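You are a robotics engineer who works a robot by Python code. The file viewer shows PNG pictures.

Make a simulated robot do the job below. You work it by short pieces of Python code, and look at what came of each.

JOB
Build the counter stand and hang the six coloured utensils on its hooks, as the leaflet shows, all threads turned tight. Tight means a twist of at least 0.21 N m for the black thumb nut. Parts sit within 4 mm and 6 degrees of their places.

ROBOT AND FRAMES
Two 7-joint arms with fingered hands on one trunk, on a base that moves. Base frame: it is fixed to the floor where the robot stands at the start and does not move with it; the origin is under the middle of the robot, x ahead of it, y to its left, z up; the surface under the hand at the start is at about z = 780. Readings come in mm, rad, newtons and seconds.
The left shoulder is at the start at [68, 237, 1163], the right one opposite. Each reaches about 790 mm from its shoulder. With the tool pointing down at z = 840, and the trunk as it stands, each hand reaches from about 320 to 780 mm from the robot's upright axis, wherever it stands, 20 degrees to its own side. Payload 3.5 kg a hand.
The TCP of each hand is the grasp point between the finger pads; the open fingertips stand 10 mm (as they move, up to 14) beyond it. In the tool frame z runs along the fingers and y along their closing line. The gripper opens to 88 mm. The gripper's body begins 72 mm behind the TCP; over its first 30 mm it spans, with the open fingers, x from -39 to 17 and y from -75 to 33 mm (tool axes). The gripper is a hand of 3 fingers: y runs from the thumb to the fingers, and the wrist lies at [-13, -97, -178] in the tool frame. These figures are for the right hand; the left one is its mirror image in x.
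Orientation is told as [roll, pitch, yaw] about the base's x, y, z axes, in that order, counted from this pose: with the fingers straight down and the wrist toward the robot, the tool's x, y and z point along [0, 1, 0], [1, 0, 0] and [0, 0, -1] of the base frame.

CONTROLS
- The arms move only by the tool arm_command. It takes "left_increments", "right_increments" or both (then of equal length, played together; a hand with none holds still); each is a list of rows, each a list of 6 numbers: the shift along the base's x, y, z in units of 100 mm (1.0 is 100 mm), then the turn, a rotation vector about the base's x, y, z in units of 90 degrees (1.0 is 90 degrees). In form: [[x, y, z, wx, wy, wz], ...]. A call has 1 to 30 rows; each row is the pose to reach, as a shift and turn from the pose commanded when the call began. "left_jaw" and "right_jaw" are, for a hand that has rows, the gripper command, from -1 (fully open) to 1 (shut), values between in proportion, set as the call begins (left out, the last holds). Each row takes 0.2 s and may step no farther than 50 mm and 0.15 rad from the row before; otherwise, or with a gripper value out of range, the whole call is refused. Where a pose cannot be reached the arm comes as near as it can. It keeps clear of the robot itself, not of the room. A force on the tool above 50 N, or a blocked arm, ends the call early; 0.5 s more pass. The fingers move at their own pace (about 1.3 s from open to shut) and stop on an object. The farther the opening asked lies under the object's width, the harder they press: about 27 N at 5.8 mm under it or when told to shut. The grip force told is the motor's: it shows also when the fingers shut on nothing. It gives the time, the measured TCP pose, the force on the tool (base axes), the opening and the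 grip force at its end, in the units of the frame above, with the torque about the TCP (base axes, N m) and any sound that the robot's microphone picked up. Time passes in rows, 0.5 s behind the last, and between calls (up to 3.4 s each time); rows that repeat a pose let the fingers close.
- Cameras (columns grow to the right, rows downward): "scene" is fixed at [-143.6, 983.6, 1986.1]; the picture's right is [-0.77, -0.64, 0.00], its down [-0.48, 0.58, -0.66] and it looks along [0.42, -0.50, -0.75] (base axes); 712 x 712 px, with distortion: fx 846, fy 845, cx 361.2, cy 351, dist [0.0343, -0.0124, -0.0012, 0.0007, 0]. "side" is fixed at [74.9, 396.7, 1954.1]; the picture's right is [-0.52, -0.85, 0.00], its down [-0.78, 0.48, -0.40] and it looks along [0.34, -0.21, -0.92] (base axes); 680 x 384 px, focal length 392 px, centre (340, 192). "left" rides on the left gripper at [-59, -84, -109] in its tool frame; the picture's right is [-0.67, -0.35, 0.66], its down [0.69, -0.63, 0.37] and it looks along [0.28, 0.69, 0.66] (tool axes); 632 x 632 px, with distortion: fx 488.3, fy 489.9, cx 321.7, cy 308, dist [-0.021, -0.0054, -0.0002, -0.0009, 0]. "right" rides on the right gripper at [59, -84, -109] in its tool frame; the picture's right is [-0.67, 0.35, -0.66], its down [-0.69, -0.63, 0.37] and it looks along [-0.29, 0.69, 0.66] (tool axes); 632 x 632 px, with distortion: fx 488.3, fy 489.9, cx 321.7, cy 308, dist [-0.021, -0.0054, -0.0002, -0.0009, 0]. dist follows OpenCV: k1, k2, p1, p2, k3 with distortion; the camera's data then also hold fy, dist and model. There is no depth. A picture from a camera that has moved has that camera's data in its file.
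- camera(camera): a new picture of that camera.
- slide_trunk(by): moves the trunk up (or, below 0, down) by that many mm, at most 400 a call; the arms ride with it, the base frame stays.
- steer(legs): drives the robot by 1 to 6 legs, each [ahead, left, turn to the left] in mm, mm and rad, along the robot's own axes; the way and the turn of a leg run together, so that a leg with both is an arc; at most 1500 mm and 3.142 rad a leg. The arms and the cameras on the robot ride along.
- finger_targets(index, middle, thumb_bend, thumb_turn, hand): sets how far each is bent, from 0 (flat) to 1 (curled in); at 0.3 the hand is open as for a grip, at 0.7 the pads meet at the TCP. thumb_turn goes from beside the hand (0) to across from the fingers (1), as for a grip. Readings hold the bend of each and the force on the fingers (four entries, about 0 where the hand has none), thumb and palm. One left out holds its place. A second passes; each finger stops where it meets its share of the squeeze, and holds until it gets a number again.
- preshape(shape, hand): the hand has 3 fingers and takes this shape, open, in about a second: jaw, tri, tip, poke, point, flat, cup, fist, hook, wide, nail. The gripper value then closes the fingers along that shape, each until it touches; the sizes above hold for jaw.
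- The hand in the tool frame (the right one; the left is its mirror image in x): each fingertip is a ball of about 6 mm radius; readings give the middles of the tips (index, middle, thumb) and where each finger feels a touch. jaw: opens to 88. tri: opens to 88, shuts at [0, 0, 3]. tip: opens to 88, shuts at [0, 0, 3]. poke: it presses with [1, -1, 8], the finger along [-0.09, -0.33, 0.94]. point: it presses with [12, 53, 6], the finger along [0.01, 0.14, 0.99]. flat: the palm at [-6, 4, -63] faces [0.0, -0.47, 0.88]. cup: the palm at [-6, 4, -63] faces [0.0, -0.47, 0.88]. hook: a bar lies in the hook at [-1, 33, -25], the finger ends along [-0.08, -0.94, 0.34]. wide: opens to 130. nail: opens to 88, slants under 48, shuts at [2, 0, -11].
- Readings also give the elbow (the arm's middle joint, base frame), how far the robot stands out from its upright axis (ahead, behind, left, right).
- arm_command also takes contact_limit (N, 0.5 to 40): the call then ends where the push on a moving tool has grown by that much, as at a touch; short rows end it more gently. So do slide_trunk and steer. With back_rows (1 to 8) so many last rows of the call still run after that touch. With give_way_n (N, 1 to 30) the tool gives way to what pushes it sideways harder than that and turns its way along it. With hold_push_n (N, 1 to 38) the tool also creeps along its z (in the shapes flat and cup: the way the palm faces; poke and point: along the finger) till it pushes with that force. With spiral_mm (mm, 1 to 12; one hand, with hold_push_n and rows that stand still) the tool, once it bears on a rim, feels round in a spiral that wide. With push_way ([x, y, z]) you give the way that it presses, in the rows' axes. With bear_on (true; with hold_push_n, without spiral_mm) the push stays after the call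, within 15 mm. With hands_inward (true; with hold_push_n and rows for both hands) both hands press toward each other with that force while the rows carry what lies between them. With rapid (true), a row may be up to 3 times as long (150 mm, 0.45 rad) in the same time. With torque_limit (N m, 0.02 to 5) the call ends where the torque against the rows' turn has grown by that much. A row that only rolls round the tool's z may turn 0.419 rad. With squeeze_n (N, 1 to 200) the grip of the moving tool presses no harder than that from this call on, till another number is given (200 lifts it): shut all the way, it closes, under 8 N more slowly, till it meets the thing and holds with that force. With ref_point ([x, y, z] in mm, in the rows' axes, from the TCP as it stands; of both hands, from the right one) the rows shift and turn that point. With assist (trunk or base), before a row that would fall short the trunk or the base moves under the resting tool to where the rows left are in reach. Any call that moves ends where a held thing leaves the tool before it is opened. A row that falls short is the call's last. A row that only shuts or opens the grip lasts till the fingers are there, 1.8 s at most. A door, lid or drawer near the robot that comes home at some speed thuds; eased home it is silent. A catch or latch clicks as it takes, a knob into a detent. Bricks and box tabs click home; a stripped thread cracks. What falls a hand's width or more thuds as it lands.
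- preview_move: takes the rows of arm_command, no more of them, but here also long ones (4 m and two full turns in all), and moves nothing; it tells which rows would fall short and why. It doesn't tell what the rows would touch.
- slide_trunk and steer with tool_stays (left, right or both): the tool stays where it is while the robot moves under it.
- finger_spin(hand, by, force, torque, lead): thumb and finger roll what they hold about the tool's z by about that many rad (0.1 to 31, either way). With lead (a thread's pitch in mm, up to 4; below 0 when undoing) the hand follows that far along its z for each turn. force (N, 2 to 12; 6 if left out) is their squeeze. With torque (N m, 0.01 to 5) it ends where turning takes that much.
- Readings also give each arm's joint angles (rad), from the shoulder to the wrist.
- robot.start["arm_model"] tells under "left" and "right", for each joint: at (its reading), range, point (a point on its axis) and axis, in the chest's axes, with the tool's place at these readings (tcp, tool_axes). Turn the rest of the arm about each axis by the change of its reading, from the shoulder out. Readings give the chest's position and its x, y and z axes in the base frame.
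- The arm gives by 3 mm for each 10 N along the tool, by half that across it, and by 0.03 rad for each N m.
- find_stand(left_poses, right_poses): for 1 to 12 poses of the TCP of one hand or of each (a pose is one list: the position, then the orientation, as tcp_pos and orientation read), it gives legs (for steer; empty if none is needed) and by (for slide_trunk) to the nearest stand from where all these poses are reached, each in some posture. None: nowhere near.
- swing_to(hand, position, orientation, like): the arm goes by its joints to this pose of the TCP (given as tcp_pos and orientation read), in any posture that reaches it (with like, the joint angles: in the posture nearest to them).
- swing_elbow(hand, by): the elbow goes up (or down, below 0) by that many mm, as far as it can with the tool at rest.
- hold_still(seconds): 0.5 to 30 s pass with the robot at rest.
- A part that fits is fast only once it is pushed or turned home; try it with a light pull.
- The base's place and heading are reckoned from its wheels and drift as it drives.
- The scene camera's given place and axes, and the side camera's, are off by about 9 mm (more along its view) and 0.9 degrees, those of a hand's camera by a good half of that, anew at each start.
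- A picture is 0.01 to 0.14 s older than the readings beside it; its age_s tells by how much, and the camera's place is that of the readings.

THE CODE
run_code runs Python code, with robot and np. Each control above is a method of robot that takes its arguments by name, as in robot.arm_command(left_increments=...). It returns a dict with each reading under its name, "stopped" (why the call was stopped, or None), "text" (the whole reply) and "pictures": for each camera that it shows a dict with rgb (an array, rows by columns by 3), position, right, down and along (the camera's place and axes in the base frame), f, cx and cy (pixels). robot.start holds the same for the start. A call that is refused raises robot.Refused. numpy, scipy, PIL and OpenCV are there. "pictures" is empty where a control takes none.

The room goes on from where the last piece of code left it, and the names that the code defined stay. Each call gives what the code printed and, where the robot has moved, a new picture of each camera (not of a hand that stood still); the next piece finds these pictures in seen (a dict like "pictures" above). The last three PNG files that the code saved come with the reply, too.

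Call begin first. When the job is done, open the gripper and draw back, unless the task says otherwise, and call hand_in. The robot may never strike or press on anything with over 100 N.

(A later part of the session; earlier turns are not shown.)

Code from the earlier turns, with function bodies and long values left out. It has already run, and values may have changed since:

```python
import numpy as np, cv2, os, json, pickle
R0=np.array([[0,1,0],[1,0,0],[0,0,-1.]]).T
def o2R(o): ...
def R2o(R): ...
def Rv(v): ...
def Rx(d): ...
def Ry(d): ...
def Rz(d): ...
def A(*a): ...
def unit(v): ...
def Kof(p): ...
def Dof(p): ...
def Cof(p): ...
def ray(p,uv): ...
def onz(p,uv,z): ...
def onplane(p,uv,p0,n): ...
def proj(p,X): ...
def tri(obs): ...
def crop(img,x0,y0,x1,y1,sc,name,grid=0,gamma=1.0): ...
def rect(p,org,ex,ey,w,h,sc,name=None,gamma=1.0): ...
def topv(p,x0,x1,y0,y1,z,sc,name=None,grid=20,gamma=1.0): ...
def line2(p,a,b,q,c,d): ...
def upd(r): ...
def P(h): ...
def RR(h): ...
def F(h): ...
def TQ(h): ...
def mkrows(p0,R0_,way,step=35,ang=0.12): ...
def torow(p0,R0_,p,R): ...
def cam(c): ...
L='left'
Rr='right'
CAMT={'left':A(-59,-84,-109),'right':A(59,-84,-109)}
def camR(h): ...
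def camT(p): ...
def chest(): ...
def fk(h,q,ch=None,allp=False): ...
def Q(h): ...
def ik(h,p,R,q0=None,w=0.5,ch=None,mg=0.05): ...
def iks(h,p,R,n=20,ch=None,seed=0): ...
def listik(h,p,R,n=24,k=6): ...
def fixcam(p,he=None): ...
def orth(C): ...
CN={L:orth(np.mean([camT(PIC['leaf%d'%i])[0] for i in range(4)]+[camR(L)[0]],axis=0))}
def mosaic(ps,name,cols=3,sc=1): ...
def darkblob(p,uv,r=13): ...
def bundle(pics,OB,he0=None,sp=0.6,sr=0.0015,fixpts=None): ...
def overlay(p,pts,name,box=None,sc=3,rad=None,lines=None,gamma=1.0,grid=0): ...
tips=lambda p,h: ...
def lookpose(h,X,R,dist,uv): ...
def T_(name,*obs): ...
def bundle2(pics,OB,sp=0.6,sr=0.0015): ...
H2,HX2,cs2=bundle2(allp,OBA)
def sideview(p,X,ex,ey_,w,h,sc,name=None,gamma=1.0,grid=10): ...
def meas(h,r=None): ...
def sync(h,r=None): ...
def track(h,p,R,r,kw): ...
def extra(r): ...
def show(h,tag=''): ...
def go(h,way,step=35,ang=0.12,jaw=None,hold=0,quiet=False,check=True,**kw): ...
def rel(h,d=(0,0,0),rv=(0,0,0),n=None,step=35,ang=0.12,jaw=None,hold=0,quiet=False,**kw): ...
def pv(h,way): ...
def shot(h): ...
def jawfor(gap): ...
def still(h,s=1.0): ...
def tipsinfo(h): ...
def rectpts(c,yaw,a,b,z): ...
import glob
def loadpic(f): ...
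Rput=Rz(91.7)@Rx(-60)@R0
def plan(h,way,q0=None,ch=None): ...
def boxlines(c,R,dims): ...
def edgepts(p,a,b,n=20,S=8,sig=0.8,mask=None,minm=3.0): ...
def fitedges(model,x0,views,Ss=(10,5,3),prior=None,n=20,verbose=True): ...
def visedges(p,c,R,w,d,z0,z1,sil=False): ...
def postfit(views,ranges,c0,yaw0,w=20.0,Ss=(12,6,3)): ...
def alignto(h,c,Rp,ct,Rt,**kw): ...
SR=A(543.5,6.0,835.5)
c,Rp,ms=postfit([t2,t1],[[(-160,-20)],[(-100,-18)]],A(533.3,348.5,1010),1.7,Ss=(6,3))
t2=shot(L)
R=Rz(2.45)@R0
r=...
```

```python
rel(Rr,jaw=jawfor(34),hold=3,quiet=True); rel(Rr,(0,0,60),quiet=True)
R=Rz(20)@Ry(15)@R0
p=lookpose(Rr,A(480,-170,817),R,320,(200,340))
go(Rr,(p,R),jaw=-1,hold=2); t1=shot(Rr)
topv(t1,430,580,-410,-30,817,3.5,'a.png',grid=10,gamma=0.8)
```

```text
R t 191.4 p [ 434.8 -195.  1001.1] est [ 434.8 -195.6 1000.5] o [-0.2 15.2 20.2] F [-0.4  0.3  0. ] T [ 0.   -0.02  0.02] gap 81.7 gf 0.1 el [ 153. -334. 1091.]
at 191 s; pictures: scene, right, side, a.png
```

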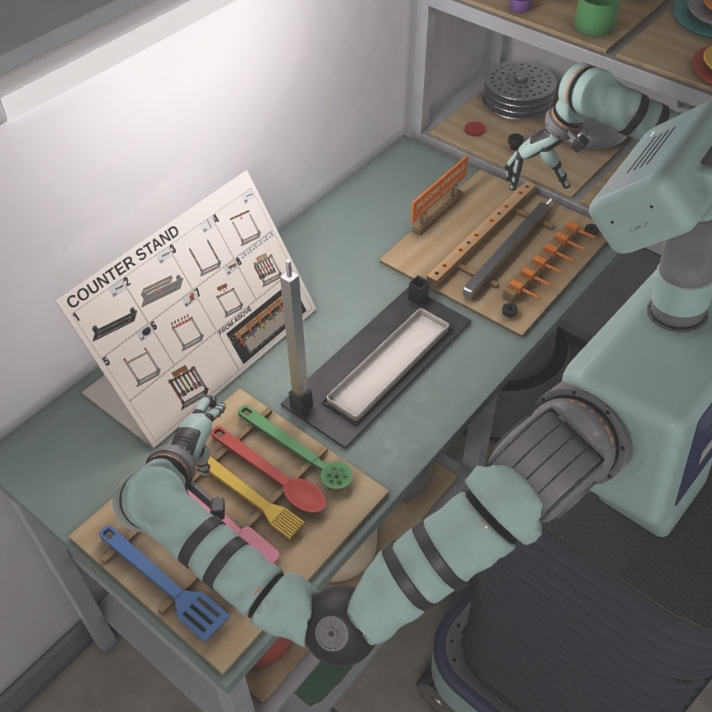

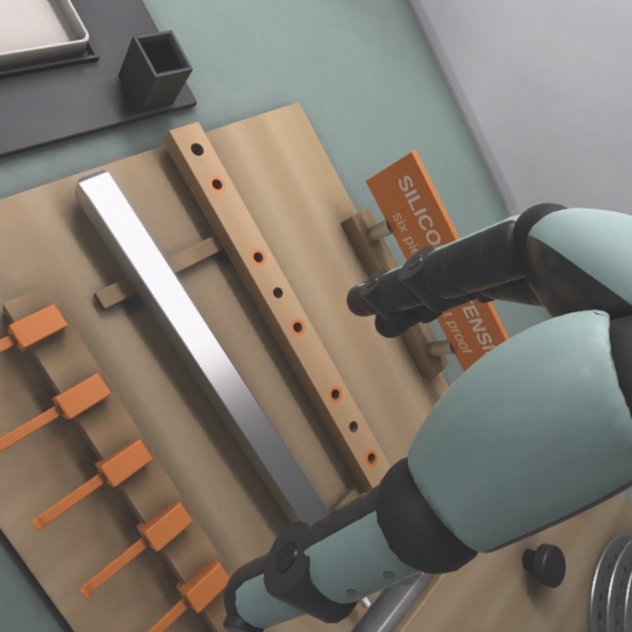

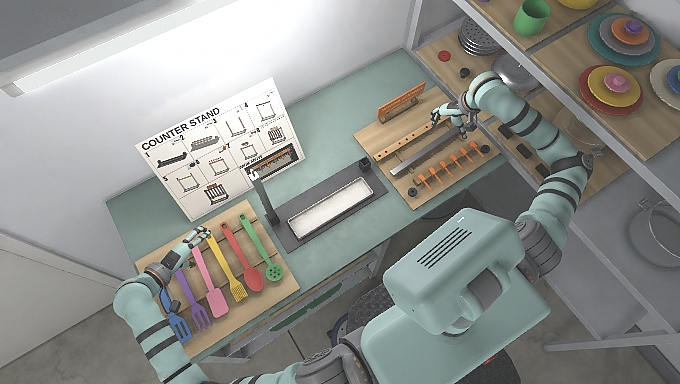

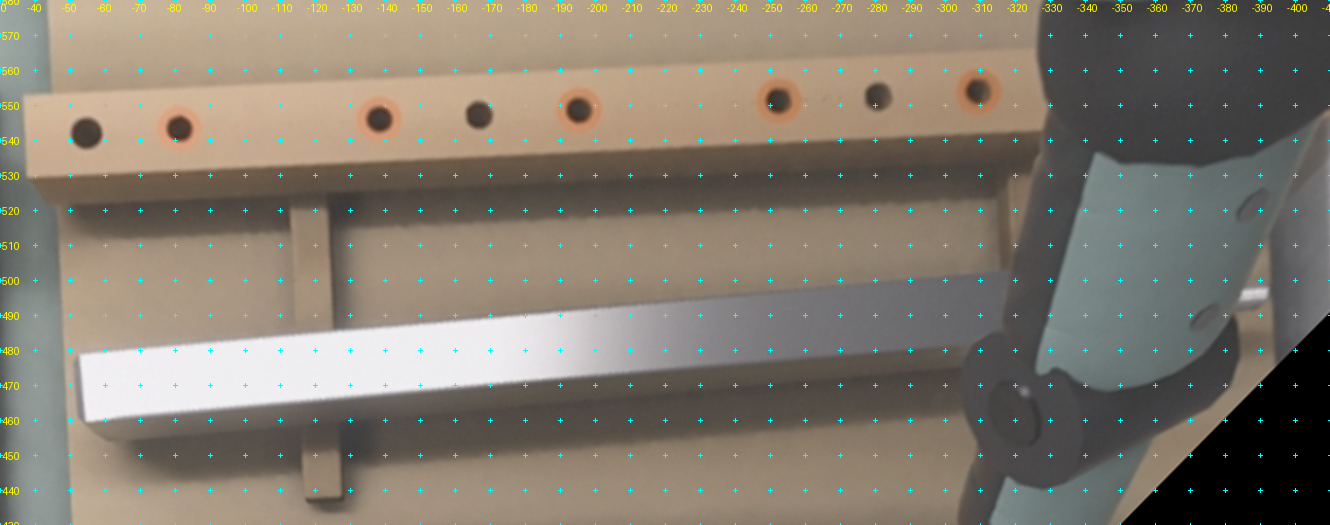

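```python
Rpick=Rz(5.2)@Rx(30)@R0
go(Rr,[(A(470,-200,900),Rpick),(A(484.6,-218,870),Rpick),(A(484.6,-218,835),Rpick)],jaw=jawfor(31),hold=2)
r=go(Rr,(A(484.6,-218,810.5),Rpick),step=3,contact_limit=3)
assert not r['stopped']
rel(Rr,jaw=1,hold=4,squeeze_n=27); tipsinfo(Rr)
rel(Rr,(0,0,30),n=5); tipsinfo(Rr)
R=Rz(-62)@Ry(-30)@R0
p=lookpose(L,A(543,6,880),R,340,(490,220)); print(p)
way=[(A(430,520,1000),None),(A(420,330,980),R),(p,R)]
plan(L,way); print(pv(L,way))
```

```text
R t 195.8 p [ 486.7 -217.8  834. ] est [ 485.1 -218.   834.8] o [29.8  0.2  5.4] F [0.  0.3 0.2] T [-0.02  0.02  0.01] gap 31.2 gf 0.0 el [ 119. -249.  941.] 
 R t 198.0 p [ 486.7 -217.8  810.6] est [ 485.1 -218.   810.5] o [29.8  0.3  5.4] F [ 0.5  0.3 -0.7] T [-0.02  0.01  0.02] gap 31.2 gf 0.0 el [ 124. -245.  938.] 
 R t 200.0 p [ 486.8 -217.6  810.8] est [ 485.5 -217.9  810.6] o [29.8  0.2  5.4] F [-0.6  0.3 -0.4] T [-0.03  0.03 -0.03] gap 11.6 gf 27.3 el [ 124. -245.  938.] 
   tips [[5.5, 12.2, 3.5], [-9.2, 13.3, 1.9], [-0.2, -14.1, 1.3]] ff [18.2, 7.7, 0.0, 0.0, 26.1, 0.1] bend [0.64, 0.65, 0.62, 1.0]
 R t 201.5 p [ 485.4 -218.7  841.1] est [ 485.5 -218.1  840.7] o [30.  -0.1  5.4] F [-0.3 -0.2 -2.4] T [ 0.    0.02 -0.02] gap 11.5 gf 26.9 el [ 121. -253.  940.] 
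   tips [[5.5, 12.2, 3.5], [-9.2, 13.3, 1.9], [-0.9, -14.3, 2.0]] ff [17.7, 8.4, 0.0, 0.0, 26.0, 0.1] bend [0.64, 0.64, 0.62, 1.0]
[524.898 216.967 944.76 ]
[ 430.  520. 1000.] [ 0.1   1.09  0.25  1.83  2.43 -1.33 -0.59] err 0.0 el [  78.  692. 1029.] wr [ 355.  676. 1106.]
[420. 330. 980.] [ 0.32  0.89 -0.16  2.2   1.74 -1.04 -0.13] err 0.0 el [136. 649. 981.] wr [ 350.  488. 1086.]
[525. 217. 945.] [ 0.68  0.53 -0.43  1.77  1.48 -1.03 -0.15] err 0.0 el [239. 541. 956.] wr [ 455.  375. 1050.]
every row is in reach
left fingertips at the last pose, as now bent (base frame): [[540.0, 177.0, 966.0], [553.0, 182.0, 966.0], [504.0, 256.0, 918.0]]
at 201 s; pictures: scene, right, side
```

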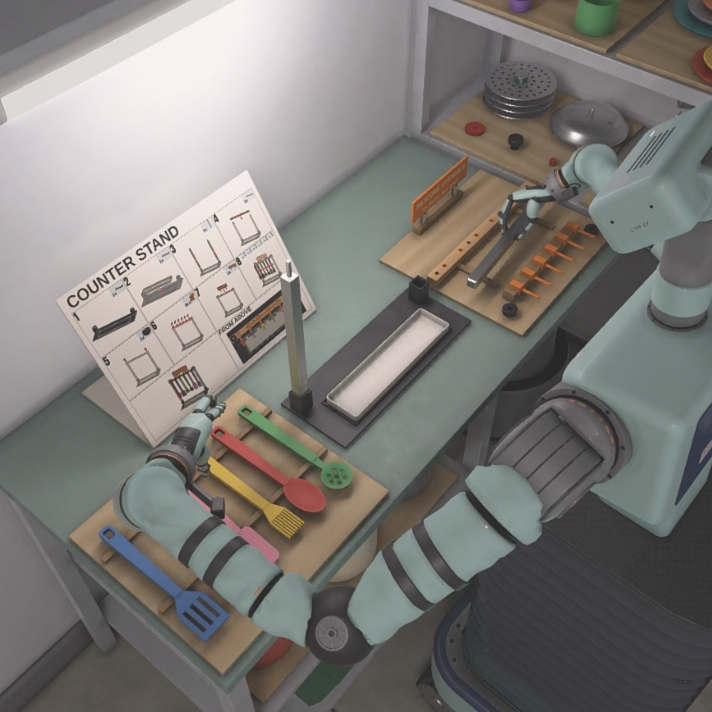

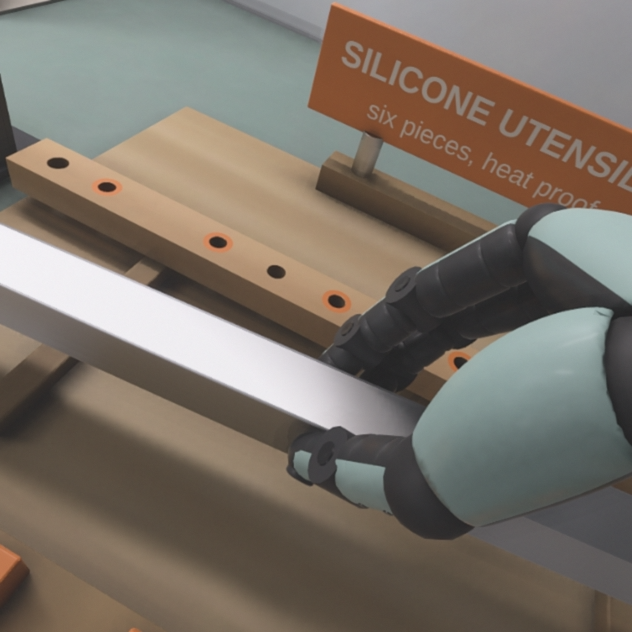

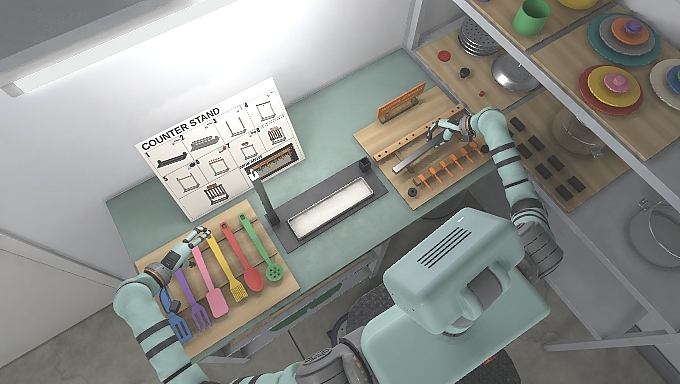

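```python
way=[(A(484,-215,900),None),(A(490,-90,1020),None),(A(520,-40,1045),Rz(45)@Rx(-15)@R0),(A(543.5,6,1045),Rput),(A(543.5,6,1025),Rput)]
plan(Rr,way)
go(Rr,way,step=25,ang=0.07,hold=2); tipsinfo(Rr)
R=Rz(-48)@Ry(-30)@R0
p=lookpose(L,A(543,6,880),R,340,(490,220)); print(p)
way=[(A(410,520,1000),None),(A(400,330,980),R),(p,R)]
plan(L,way); go(L,way,hold=2)
t1=shot(Rr); t2=shot(L)
c,Rp,ms=postfit([t2,t1],[[(-160,-20)],[(-100,-18)]],A(543.5,5,1025),1.7)
print(c,c+Rp@A(0,0,-168))
a=overlay(t2,[],None,(300,0,632,340),2,lines=ms[0]+boxlines(c+Rp@A(0,0,-8),Rp@Rx(90),(20,320,20))[4:]+[rectpts(SR,1.7,28,28,835.5)],gamma=0.8)
b=overlay(t1,[],None,(0,150,332,490),2,lines=ms[1],gamma=0.7)
mosaic([a,b],'a.png',2)
```

```text
[ 484. -215.  900.] [ 0.29  0.8   0.28  1.59  1.78 -1.6   0.49] err 0.0 el [ 126. -272.  966.] wr [ 397. -323. 1048.]
[ 490.  -90. 1020.] [ 0.51  0.93  0.07  1.95  1.77 -1.68  1.11] err 0.0 el [ 178. -286. 1012.] wr [ 403. -198. 1168.]
[ 520.  -40. 1045.] [ 0.87  0.87 -0.24  1.97  1.65 -1.93  0.55] err 0.0 el [ 261. -248. 1052.] wr [ 428.  -85. 1220.]
[ 544.    6. 1045.] [ 0.59  0.66 -0.08  2.08  1.39 -1.35 -0.9 ] err 0.0 el [ 212. -221.  966.] wr [ 399.  -95. 1145.]
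[ 544.    6. 1025.] [ 0.54  0.63 -0.09  2.07  1.36 -1.31 -0.95] err 0.0 el [ 201. -216.  955.] wr [ 399.  -95. 1125.]
 R t 211.4 p [ 543.2    5.9 1024.7] est [ 543.4    6.  1024.9] o [-59.9  -0.3  91.9] F [-0.4  0.  -1. ] T [-0.02 -0.02  0.  ] gap 11.6 gf 27.0 el [ 201. -219.  955.] 
   tips [[4.5, 11.9, 4.0], [-8.2, 11.7, 2.1], [1.2, -13.5, 2.6]] ff [18.8, 8.2, 0.0, 0.1, 26.9, 0.0] bend [0.64, 0.65, 0.62, 1.0]
[474.398 206.322 944.76 ]
[ 410.  520. 1000.] [ 0.01  1.08  0.32  1.9   2.44 -1.33 -0.58] err 0.0 el [  59.  694. 1027.] wr [ 335.  676. 1106.]
[400. 330. 980.] [ 0.19  0.78 -0.1   2.42  1.33 -1.12  0.26] err 0.0 el [101. 630. 948.] wr [ 294.  467. 1086.]
[474. 206. 945.] [ 0.48  0.4  -0.41  2.09  0.96 -1.17  0.31] err 0.0 el [187. 516. 909.] wr [ 368.  343. 1050.]
 L t 215.1 p [473.4 205.9 945.3] est [474.1 206.2 944.9] o [  0.  -29.9 -47.9] F [ 0.5 -0.1  0.3] T [ 0.01  0.02 -0.02] gap 87.7 gf 0.3 el [201. 542. 926.] 
fit [ 1.6  -1.16  2.61  0.57 -1.59] med 0.15 0.0:20/-0.0 0.1:20/0.1 0.2:20/0.1 1.0:19/-0.1 1.1:20/1.2 1.2:19/-0.1
[ 545.1      3.845 1025.   ] [543.42   11.49  857.182]
at 215 s; pictures: scene, right, left, side, a.png
```

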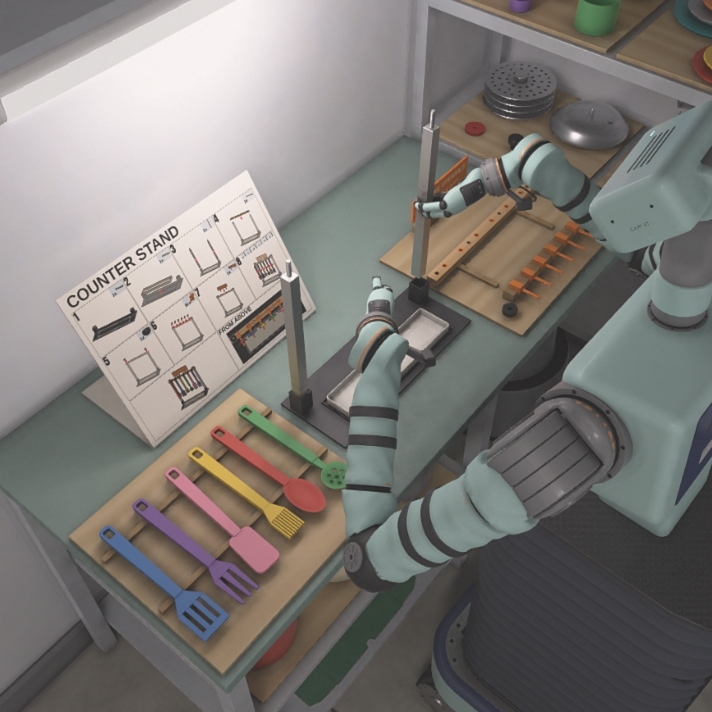

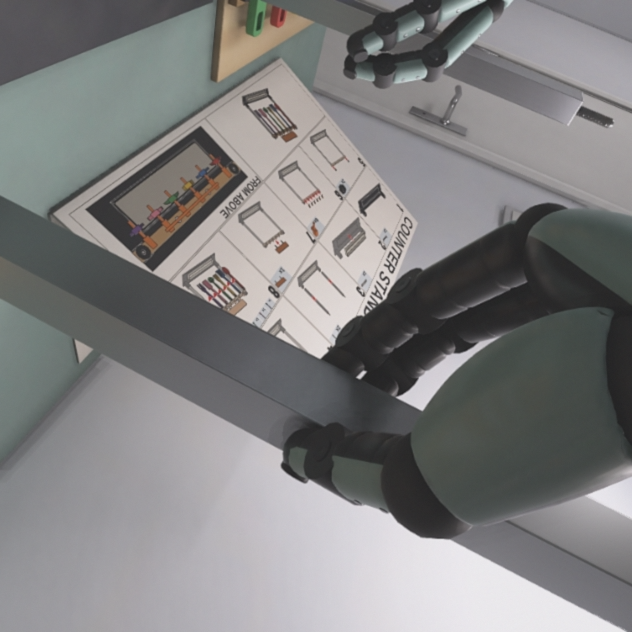

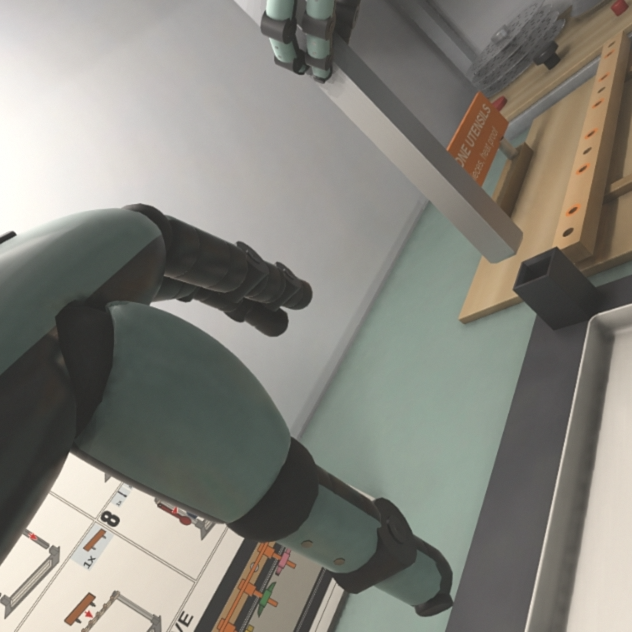

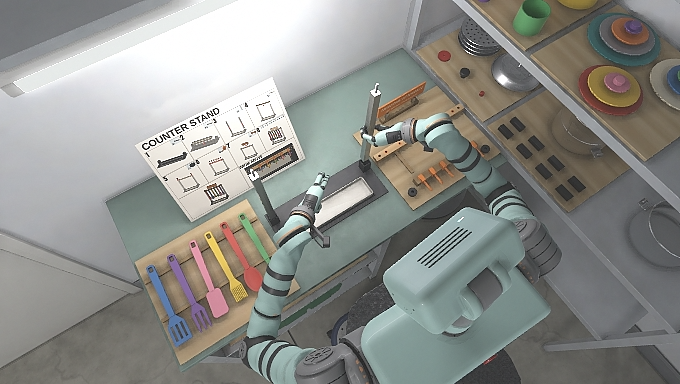

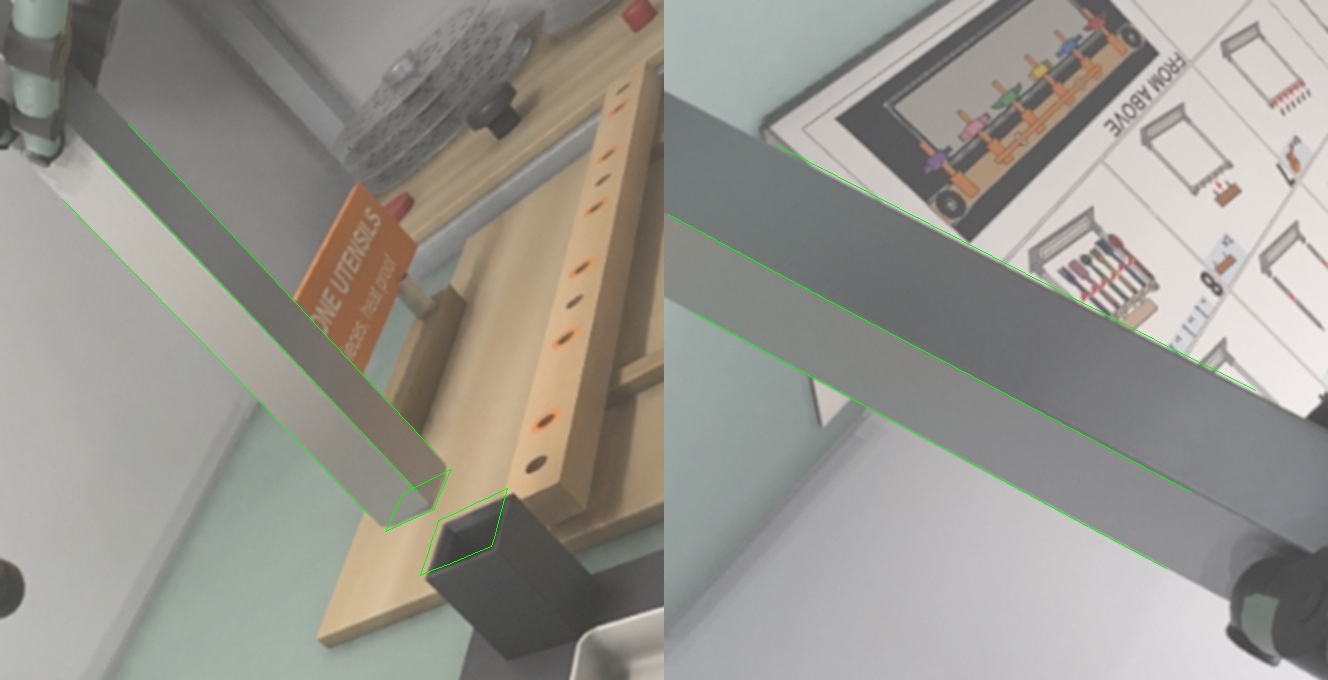

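```python
def loadshot(f,h):
    p=loadpic(f); p['hand']=h; p['Rm']=orth(Cof(p)@CN[h].T); p['tcp']=p['position']-p['Rm']@CAMT[h]; return fixcam(p)
cands=[]
for f in sorted(glob.glob('pics/*_right.json'))[-60:]:
    p=loadshot(f,Rr)
    if np.linalg.norm(p['tcp']-A(434.8,-195,1001))<6 or np.linalg.norm(p['tcp']-A(471,-99,960))<6: cands.append(p); print(f,p['tcp'])
ims=[topv(p,515,570,-20,35,835,8,grid=10,gamma=0.6) for p in (cands[0],cands[-1],t2)]
mosaic(ims,'a.png',3)
print([ (k,np.round(proj(t2,HX2[k]),1)) for k in (0,1,2)], darkblob(t2,(568,232),8),darkblob(t2,(573,210),6))
```

```text
pics/226_right.json [473.115 -97.046 961.596]
pics/239_right.json [ 435.804 -195.482 1001.344]
pics/240_right.json [ 435.794 -195.458 1001.331]
[(0, array([565.9, 232.5])), (1, array([570.9, 210.5])), (2, array([580.9, 169.2]))] (array([567.707, 231.759]), 58) (array([572.515, 210.061]), 33)
at 215 s; pictures: a.png
```

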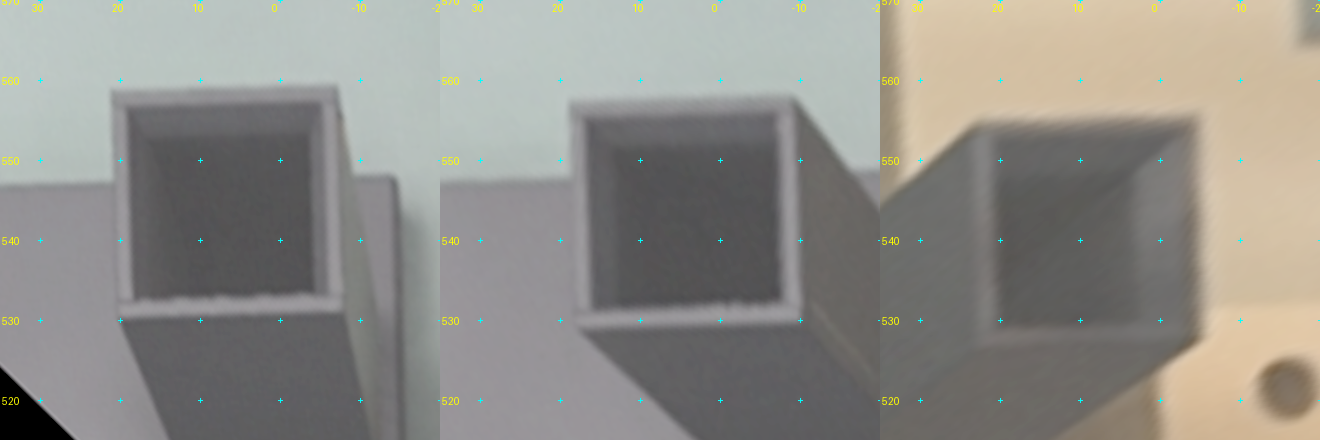

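```python
SR=A(543.3,6.0,834)
alignto(Rr,c,Rp,A(543.3,6,1008),Rz(1.7),step=8,hold=2)
t1=shot(Rr); t2=shot(L)
c,Rp,ms=postfit([t2,t1],[[(-160,-20)],[(-100,-18)]],A(543.3,6,1008),1.7,Ss=(6,3))
print(c,c+Rp@A(0,0,-168))
alignto(Rr,c,Rp,A(543.2,6,1008),Rz(1.7),step=8,hold=1)
r=rel(Rr,(0,0,-20),n=10,contact_limit=5)
if not r['stopped']:
    r=rel(Rr,(0,0,-40),n=16,contact_limit=8)
tipsinfo(Rr)
t2=shot(L)
a=overlay(t2,[],'a.png',(440,180,632,370),4,lines=[rectpts(SR,1.7,28,28,834)],gamma=0.6)
```

```text
R t 216.8 p [ 541.1    7.7 1007. ] est [ 541.5    8.  1007.6] o [-60.3   2.5  93. ] F [-0.1 -0.2 -2.4] T [-0.01 -0.01 -0.03] gap 10.7 gf 26.4 el [ 192. -213.  946.] 
fit [ 1.67 -1.1  -0.05  2.43  1.64] med 0.27 0.0:20/-0.2 0.1:20/-0.0 0.2:18/1.1 1.0:4/0.1 1.1:11/-0.8 1.2:2/0.4
[ 544.969    4.904 1008.   ] [537.855   4.761 840.151]
 R t 217.4 p [ 538.5    9.1 1007.6] est [ 539.5    9.2 1007.5] o [-62.9   2.4  91.7] F [ 0.2  0.7 -2. ] T [ 0.04 -0.01 -0.02] gap 10.7 gf 27.0 el [ 188. -209.  939.] 
 R t 219.2 p [ 540.2    7.8 1000.2] est [ 540.2    7.8 1000.2] o [-62.9   2.4  91.7] F [ 0.3 -0.3  0.8] T [ 0.05 -0.02  0.02] gap 11.1 gf 26.6 el [ 184. -207.  934.] STOP: stopped in row 7 (right hand): the force on the tool changed by as much as was asked; the commanded pose now lies on the row's line, as far along as t
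   tips [[4.5, 11.9, 4.0], [-9.5, 12.7, 2.5], [-1.9, -13.8, 1.4]] ff [19.2, 8.8, 0.0, 0.0, 27.6, 0.1] bend [0.65, 0.64, 0.62, 1.0]
at 219 s; pictures: scene, right, side, a.png
```

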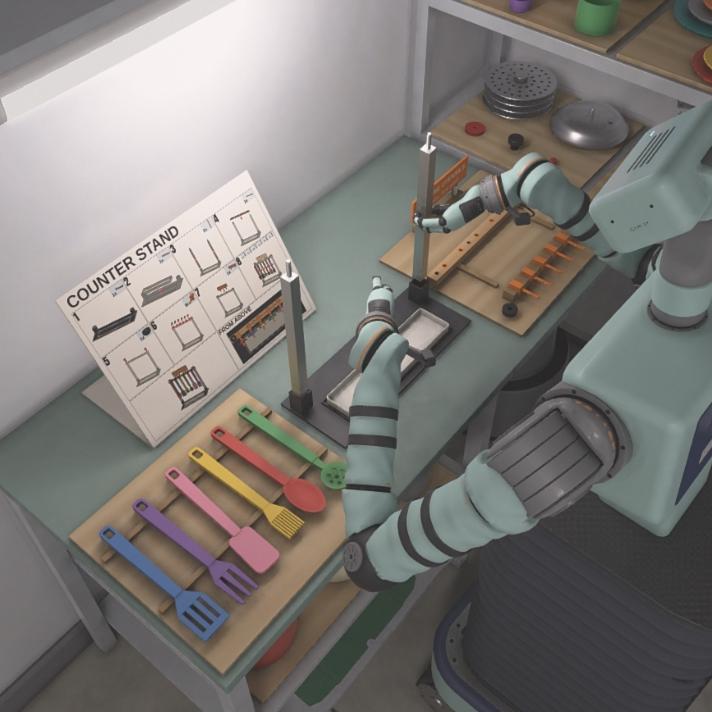

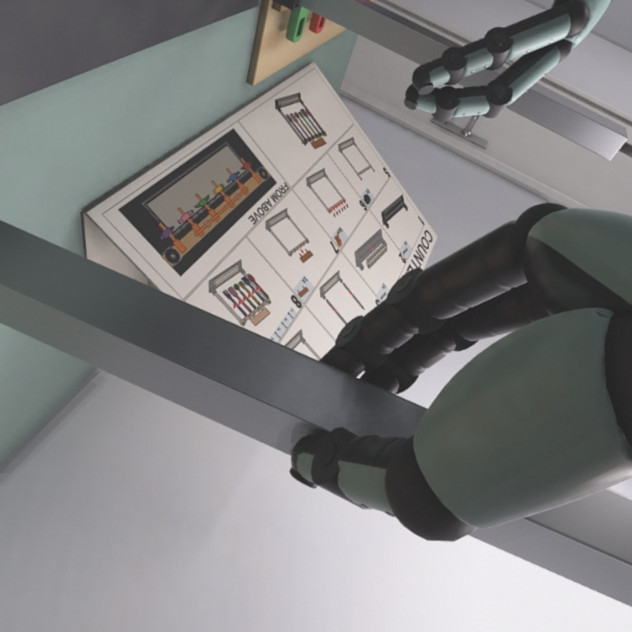

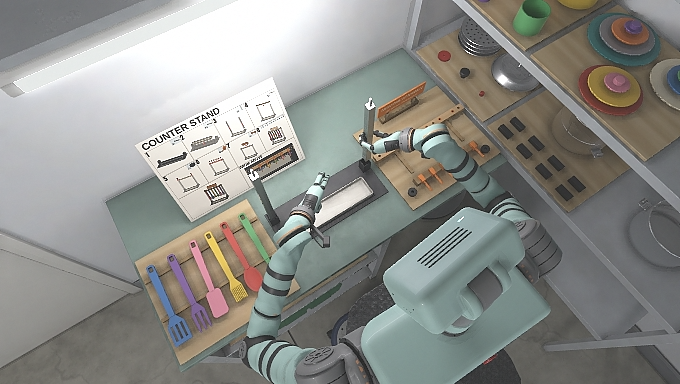

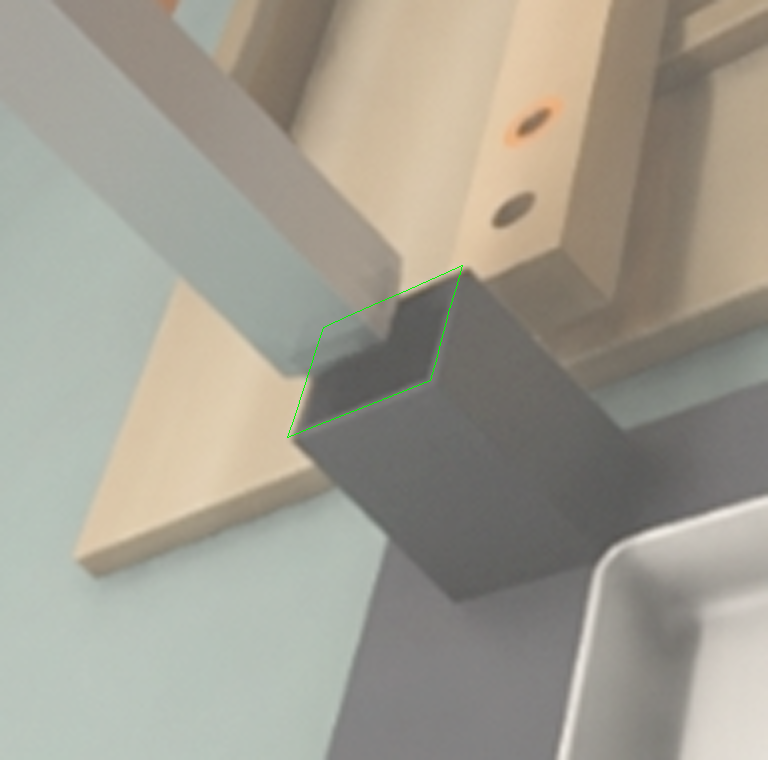

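```python
rel(Rr,(0,0,8),n=3,hold=3); tipsinfo(Rr)
def look_post(c0,ln=168,Ss=(24,12,6,3),box=(300,0,632,340)):
    t1=shot(Rr); t2=shot(L)
    c,Rp,ms=postfit([t2,t1],[[(-160,-20)],[(-100,-18)]],c0,1.7,Ss=Ss)
    print(c,c+Rp@A(0,0,-ln))
    a=overlay(t2,[],None,box,2,lines=ms[0]+boxlines(c+Rp@A(0,0,160-ln),Rp@Rx(90),(20,320,20))[4:]+[rectpts(SR,1.7,28,28,834)],gamma=0.8)
    b=overlay(t1,[],None,(0,150,332,490),2,lines=ms[1],gamma=0.7)
    mosaic([a,b],'a.png',2)
    return c,Rp
c,Rp=look_post(A(544,4,1008))
```

```text
R t 220.5 p [ 539.1    8.6 1008. ] est [ 539.9    8.  1008.2] o [-62.9   2.4  91.7] F [ 0.6  0.  -1.7] T [0. 0. 0.] gap 11.2 gf 27.0 el [ 187. -212.  938.] 
   tips [[4.5, 11.9, 4.0], [-9.5, 12.7, 2.5], [-0.4, -14.7, 1.7]] ff [18.9, 7.7, 0.0, 0.1, 26.6, 0.0] bend [0.64, 0.64, 0.62, 1.0]
fit [-1.35  2.96 -4.09 -2.96 -0.34] med 0.16 0.0:20/-0.1 0.1:20/0.1 0.2:18/0.1 1.0:18/-0.2 1.1:20/0.6 1.2:18/-0.2
[ 542.646    6.963 1008.   ] [551.32   -5.013 840.652]
at 221 s; pictures: scene, right, side, a.png
```

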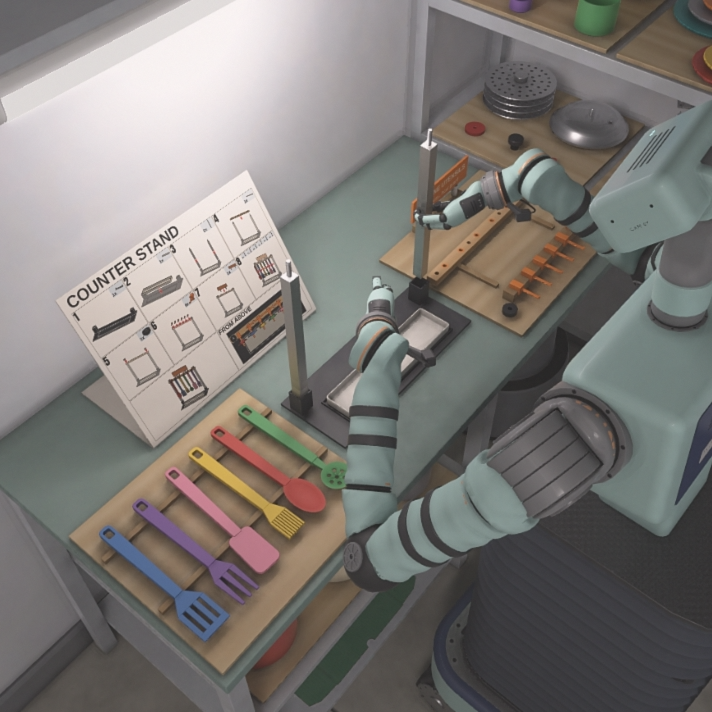

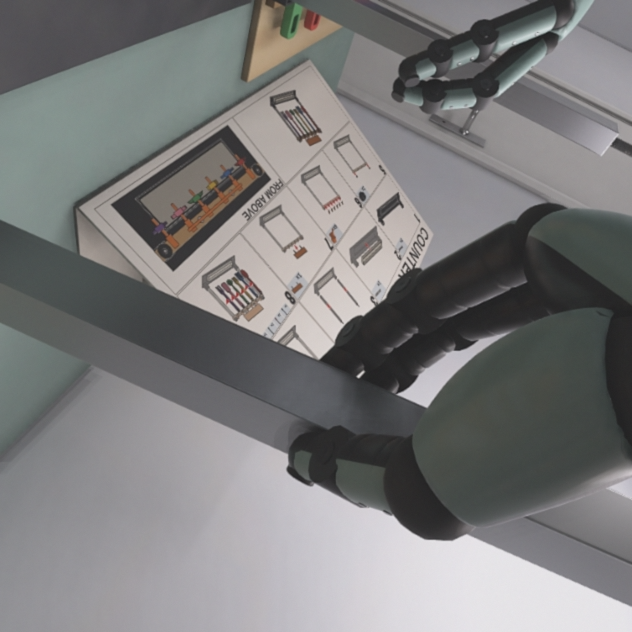

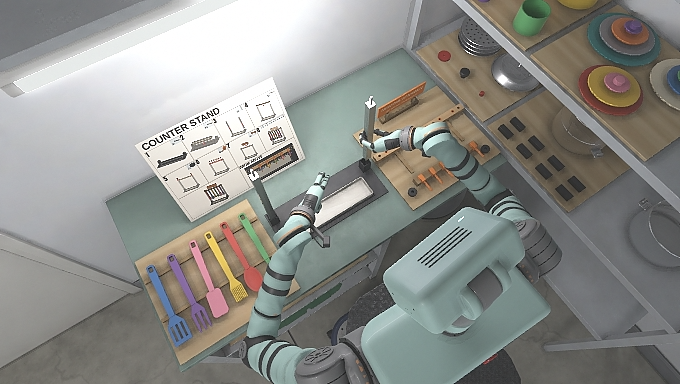

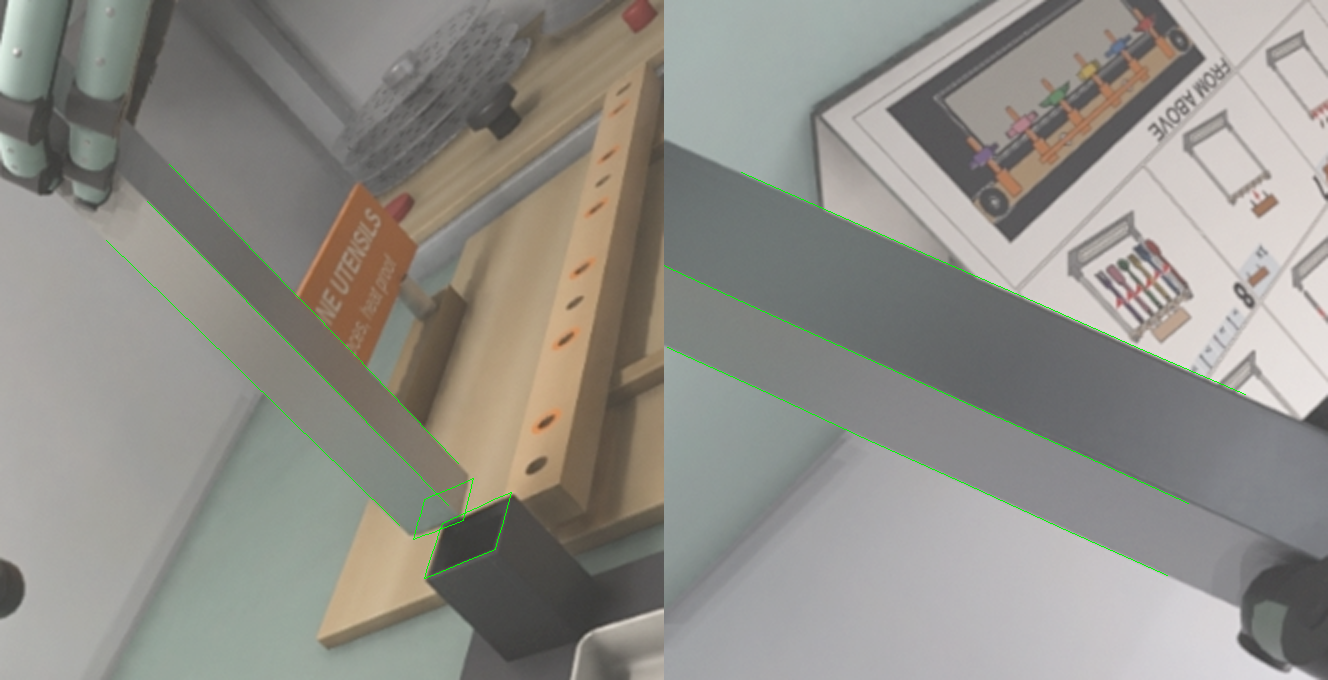

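```python
alignto(Rr,c,Rp,A(543.3,6,1008),Rz(1.7),step=8,ang=0.02,hold=3); tipsinfo(Rr)
c,Rp=look_post(A(543.3,6,1008))
```

```text
R t 222.2 p [ 539.6    8.2 1008.8] est [ 540.3    7.3 1008.5] o [-60.1  -1.4  91.8] F [-0.5  0.1 -1.8] T [-0.03 -0.02 -0.03] gap 11.2 gf 27.0 el [ 186. -212.  942.] 
   tips [[4.5, 11.9, 4.0], [-9.5, 12.7, 2.5], [-0.4, -14.7, 1.7]] ff [18.9, 7.9, 0.0, 0.0, 26.7, 0.0] bend [0.65, 0.64, 0.62, 1.0]
fit [-0.36  0.25 -0.33  0.09 -0.12] med 0.13 0.0:20/-0.1 0.1:20/0.1 0.2:17/-0.0 1.0:18/-0.2 1.1:20/0.6 1.2:19/-0.1
[ 542.945    6.246 1008.   ] [542.672   5.276 840.003]
at 222 s; pictures: scene, right, side, a.png
```

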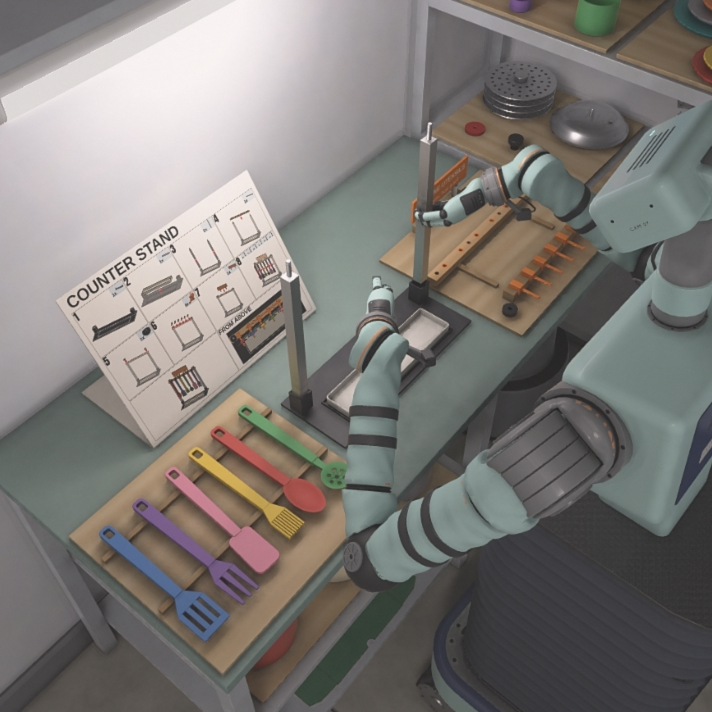

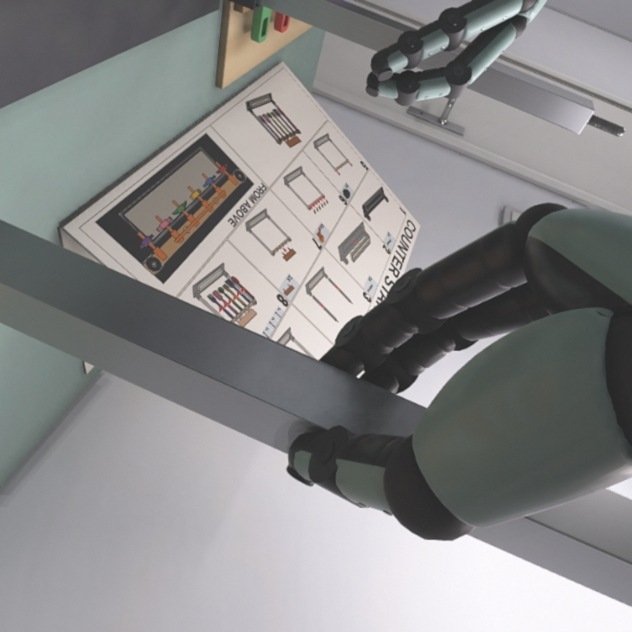

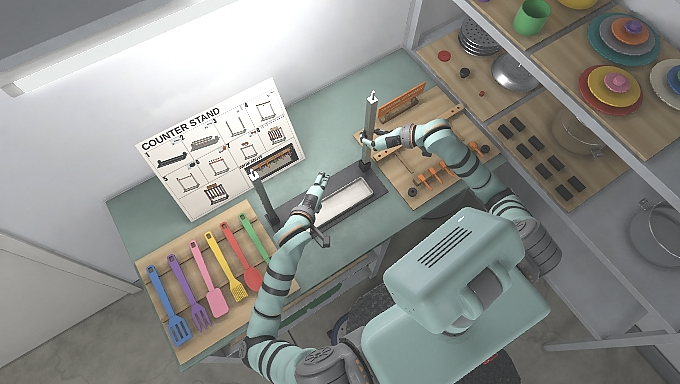

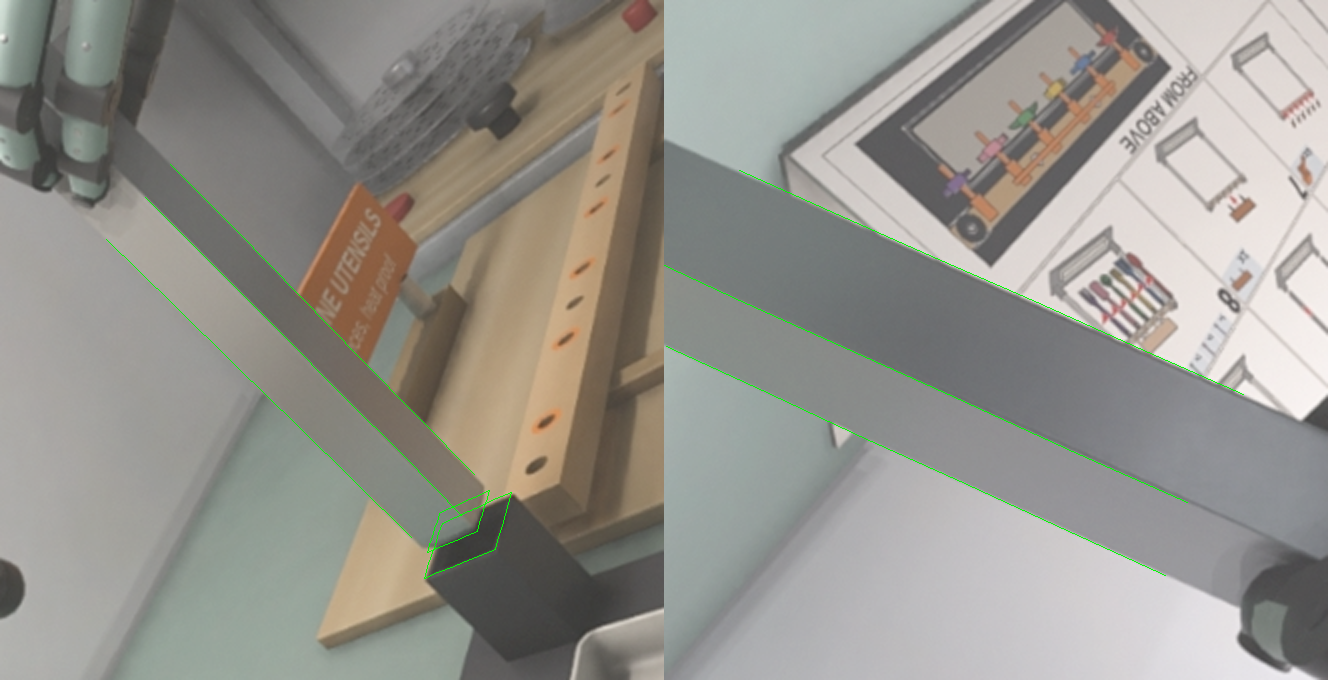

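```python
r=rel(Rr,(0.4,0.4,-20),n=10,contact_limit=5)
if not r['stopped']:
    r=rel(Rr,(0,0,-40),n=16,contact_limit=8)
tipsinfo(Rr)
```

```text
R t 224.7 p [540.4   6.8 988.8] est [540.7   7.5 988.6] o [-60.1  -1.4  91.8] F [-0.3  0.1 -2. ] T [0.01 0.   0.04] gap 11.2 gf 27.1 el [ 178. -209.  931.] 
 R t 228.4 p [541.3   7.2 955.6] est [541.3   7.2 955.6] o [-60.3  -1.5  91.9] F [ 0.1 -0.1  2.3] T [0.04 0.   0.01] gap 11.4 gf 26.5 el [ 161. -199.  921.] STOP: stopped in row 16 (right hand): the force on the tool changed by as much as was asked; the commanded pose now lies on the row's line, as far along as 
   tips [[4.3, 10.7, 4.4], [-9.9, 12.1, 2.7], [-0.4, -14.7, 1.7]] ff [17.4, 9.0, 0.0, 0.1, 26.6, 0.0] bend [0.65, 0.65, 0.62, 1.0]
at 228 s; pictures: scene, right, side
```

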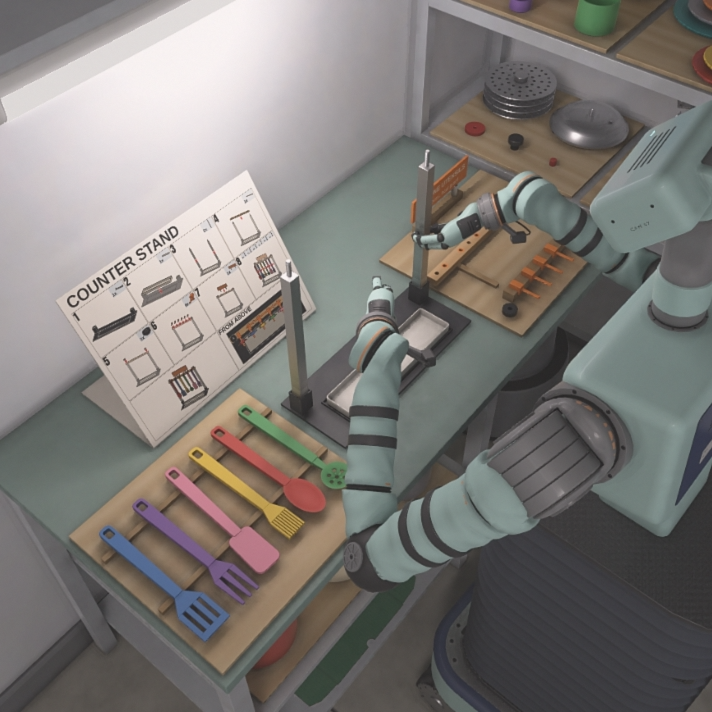

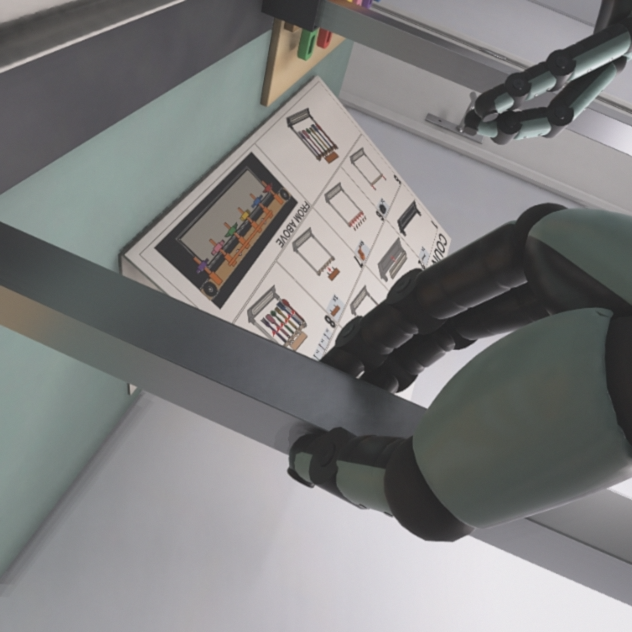

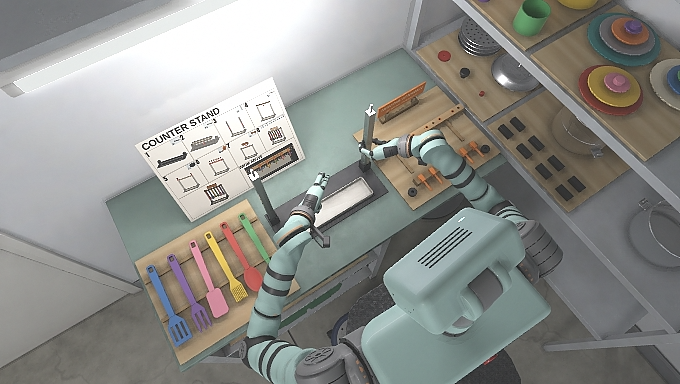

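```python
rel(Rr,jaw=jawfor(60),hold=4,quiet=True)
rel(Rr,(-75,-2,40),n=5)
go(L,(A(400,260,1000),None),quiet=True)
# look at the studs
R=Rz(-35)@Ry(-25)@R0
p=lookpose(L,A(533,348,1115),R,260,(470,270)); print(p)
way=[(A(380,380,1100),R),(p,R)]; plan(L,way); go(L,way,hold=2); sa=shot(L)
R=Rz(45)@Ry(-25)@R0
p=lookpose(Rr,A(543,6,1115),R,260,(170,270)); print(p)
way=[(A(420,-70,1080),Rz(70)@Rx(-30)@R0),(p,R)]; plan(Rr,way); go(Rr,way,jaw=-1,hold=2); sb=shot(Rr)
```

```text
R t 232.2 p [465.5   3.3 996.3] est [465.8   5.  995.6] o [-60.3  -1.5  91.9] F [-0.8  0.3  0.3] T [0.01 0.01 0.  ] gap 58.4 gf 0.1 el [ 127. -230.  927.] 
[ 471.747  455.807 1172.489]
[ 380.  380. 1100.] [-1.1   1.91  1.32  2.46  1.23 -0.5   0.97] err 8.0 el [  79.  703. 1271.] wr [ 264.  488. 1224.]
[ 472.  456. 1172.] [-1.08  1.97  1.41  2.    2.12 -0.58  0.11] err 0.0 el [  94.  697. 1279.] wr [ 346.  560. 1293.]
PREVIEW: left hand would fall short: row 1, 2, 3, 4, 5, 6 (row 1: joint 4 at its end (1 is at the shoulder); short by 9.0 mm and 0.017 rad; another posture of the arm reaches the last pose; with assist the robot looks for a place from which the rows are in reach)
left fingertips at the last pose, as now bent (base frame): [[506.0, 425.0, 1192.0], [515.0, 436.0, 1191.0], [435.0, 481.0, 1151.0]]
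Traceback (most recent call last):
  File "code54", line 8, in <module>
    way=[(A(380,380,1100),R),(p,R)]; plan(L,way); go(L,way,hold=2); sa=shot(L)
                                                  ~~^^^^^^^^^^^^^^
RuntimeError: not in reach
at 234 s; pictures: scene, right, left, side
```

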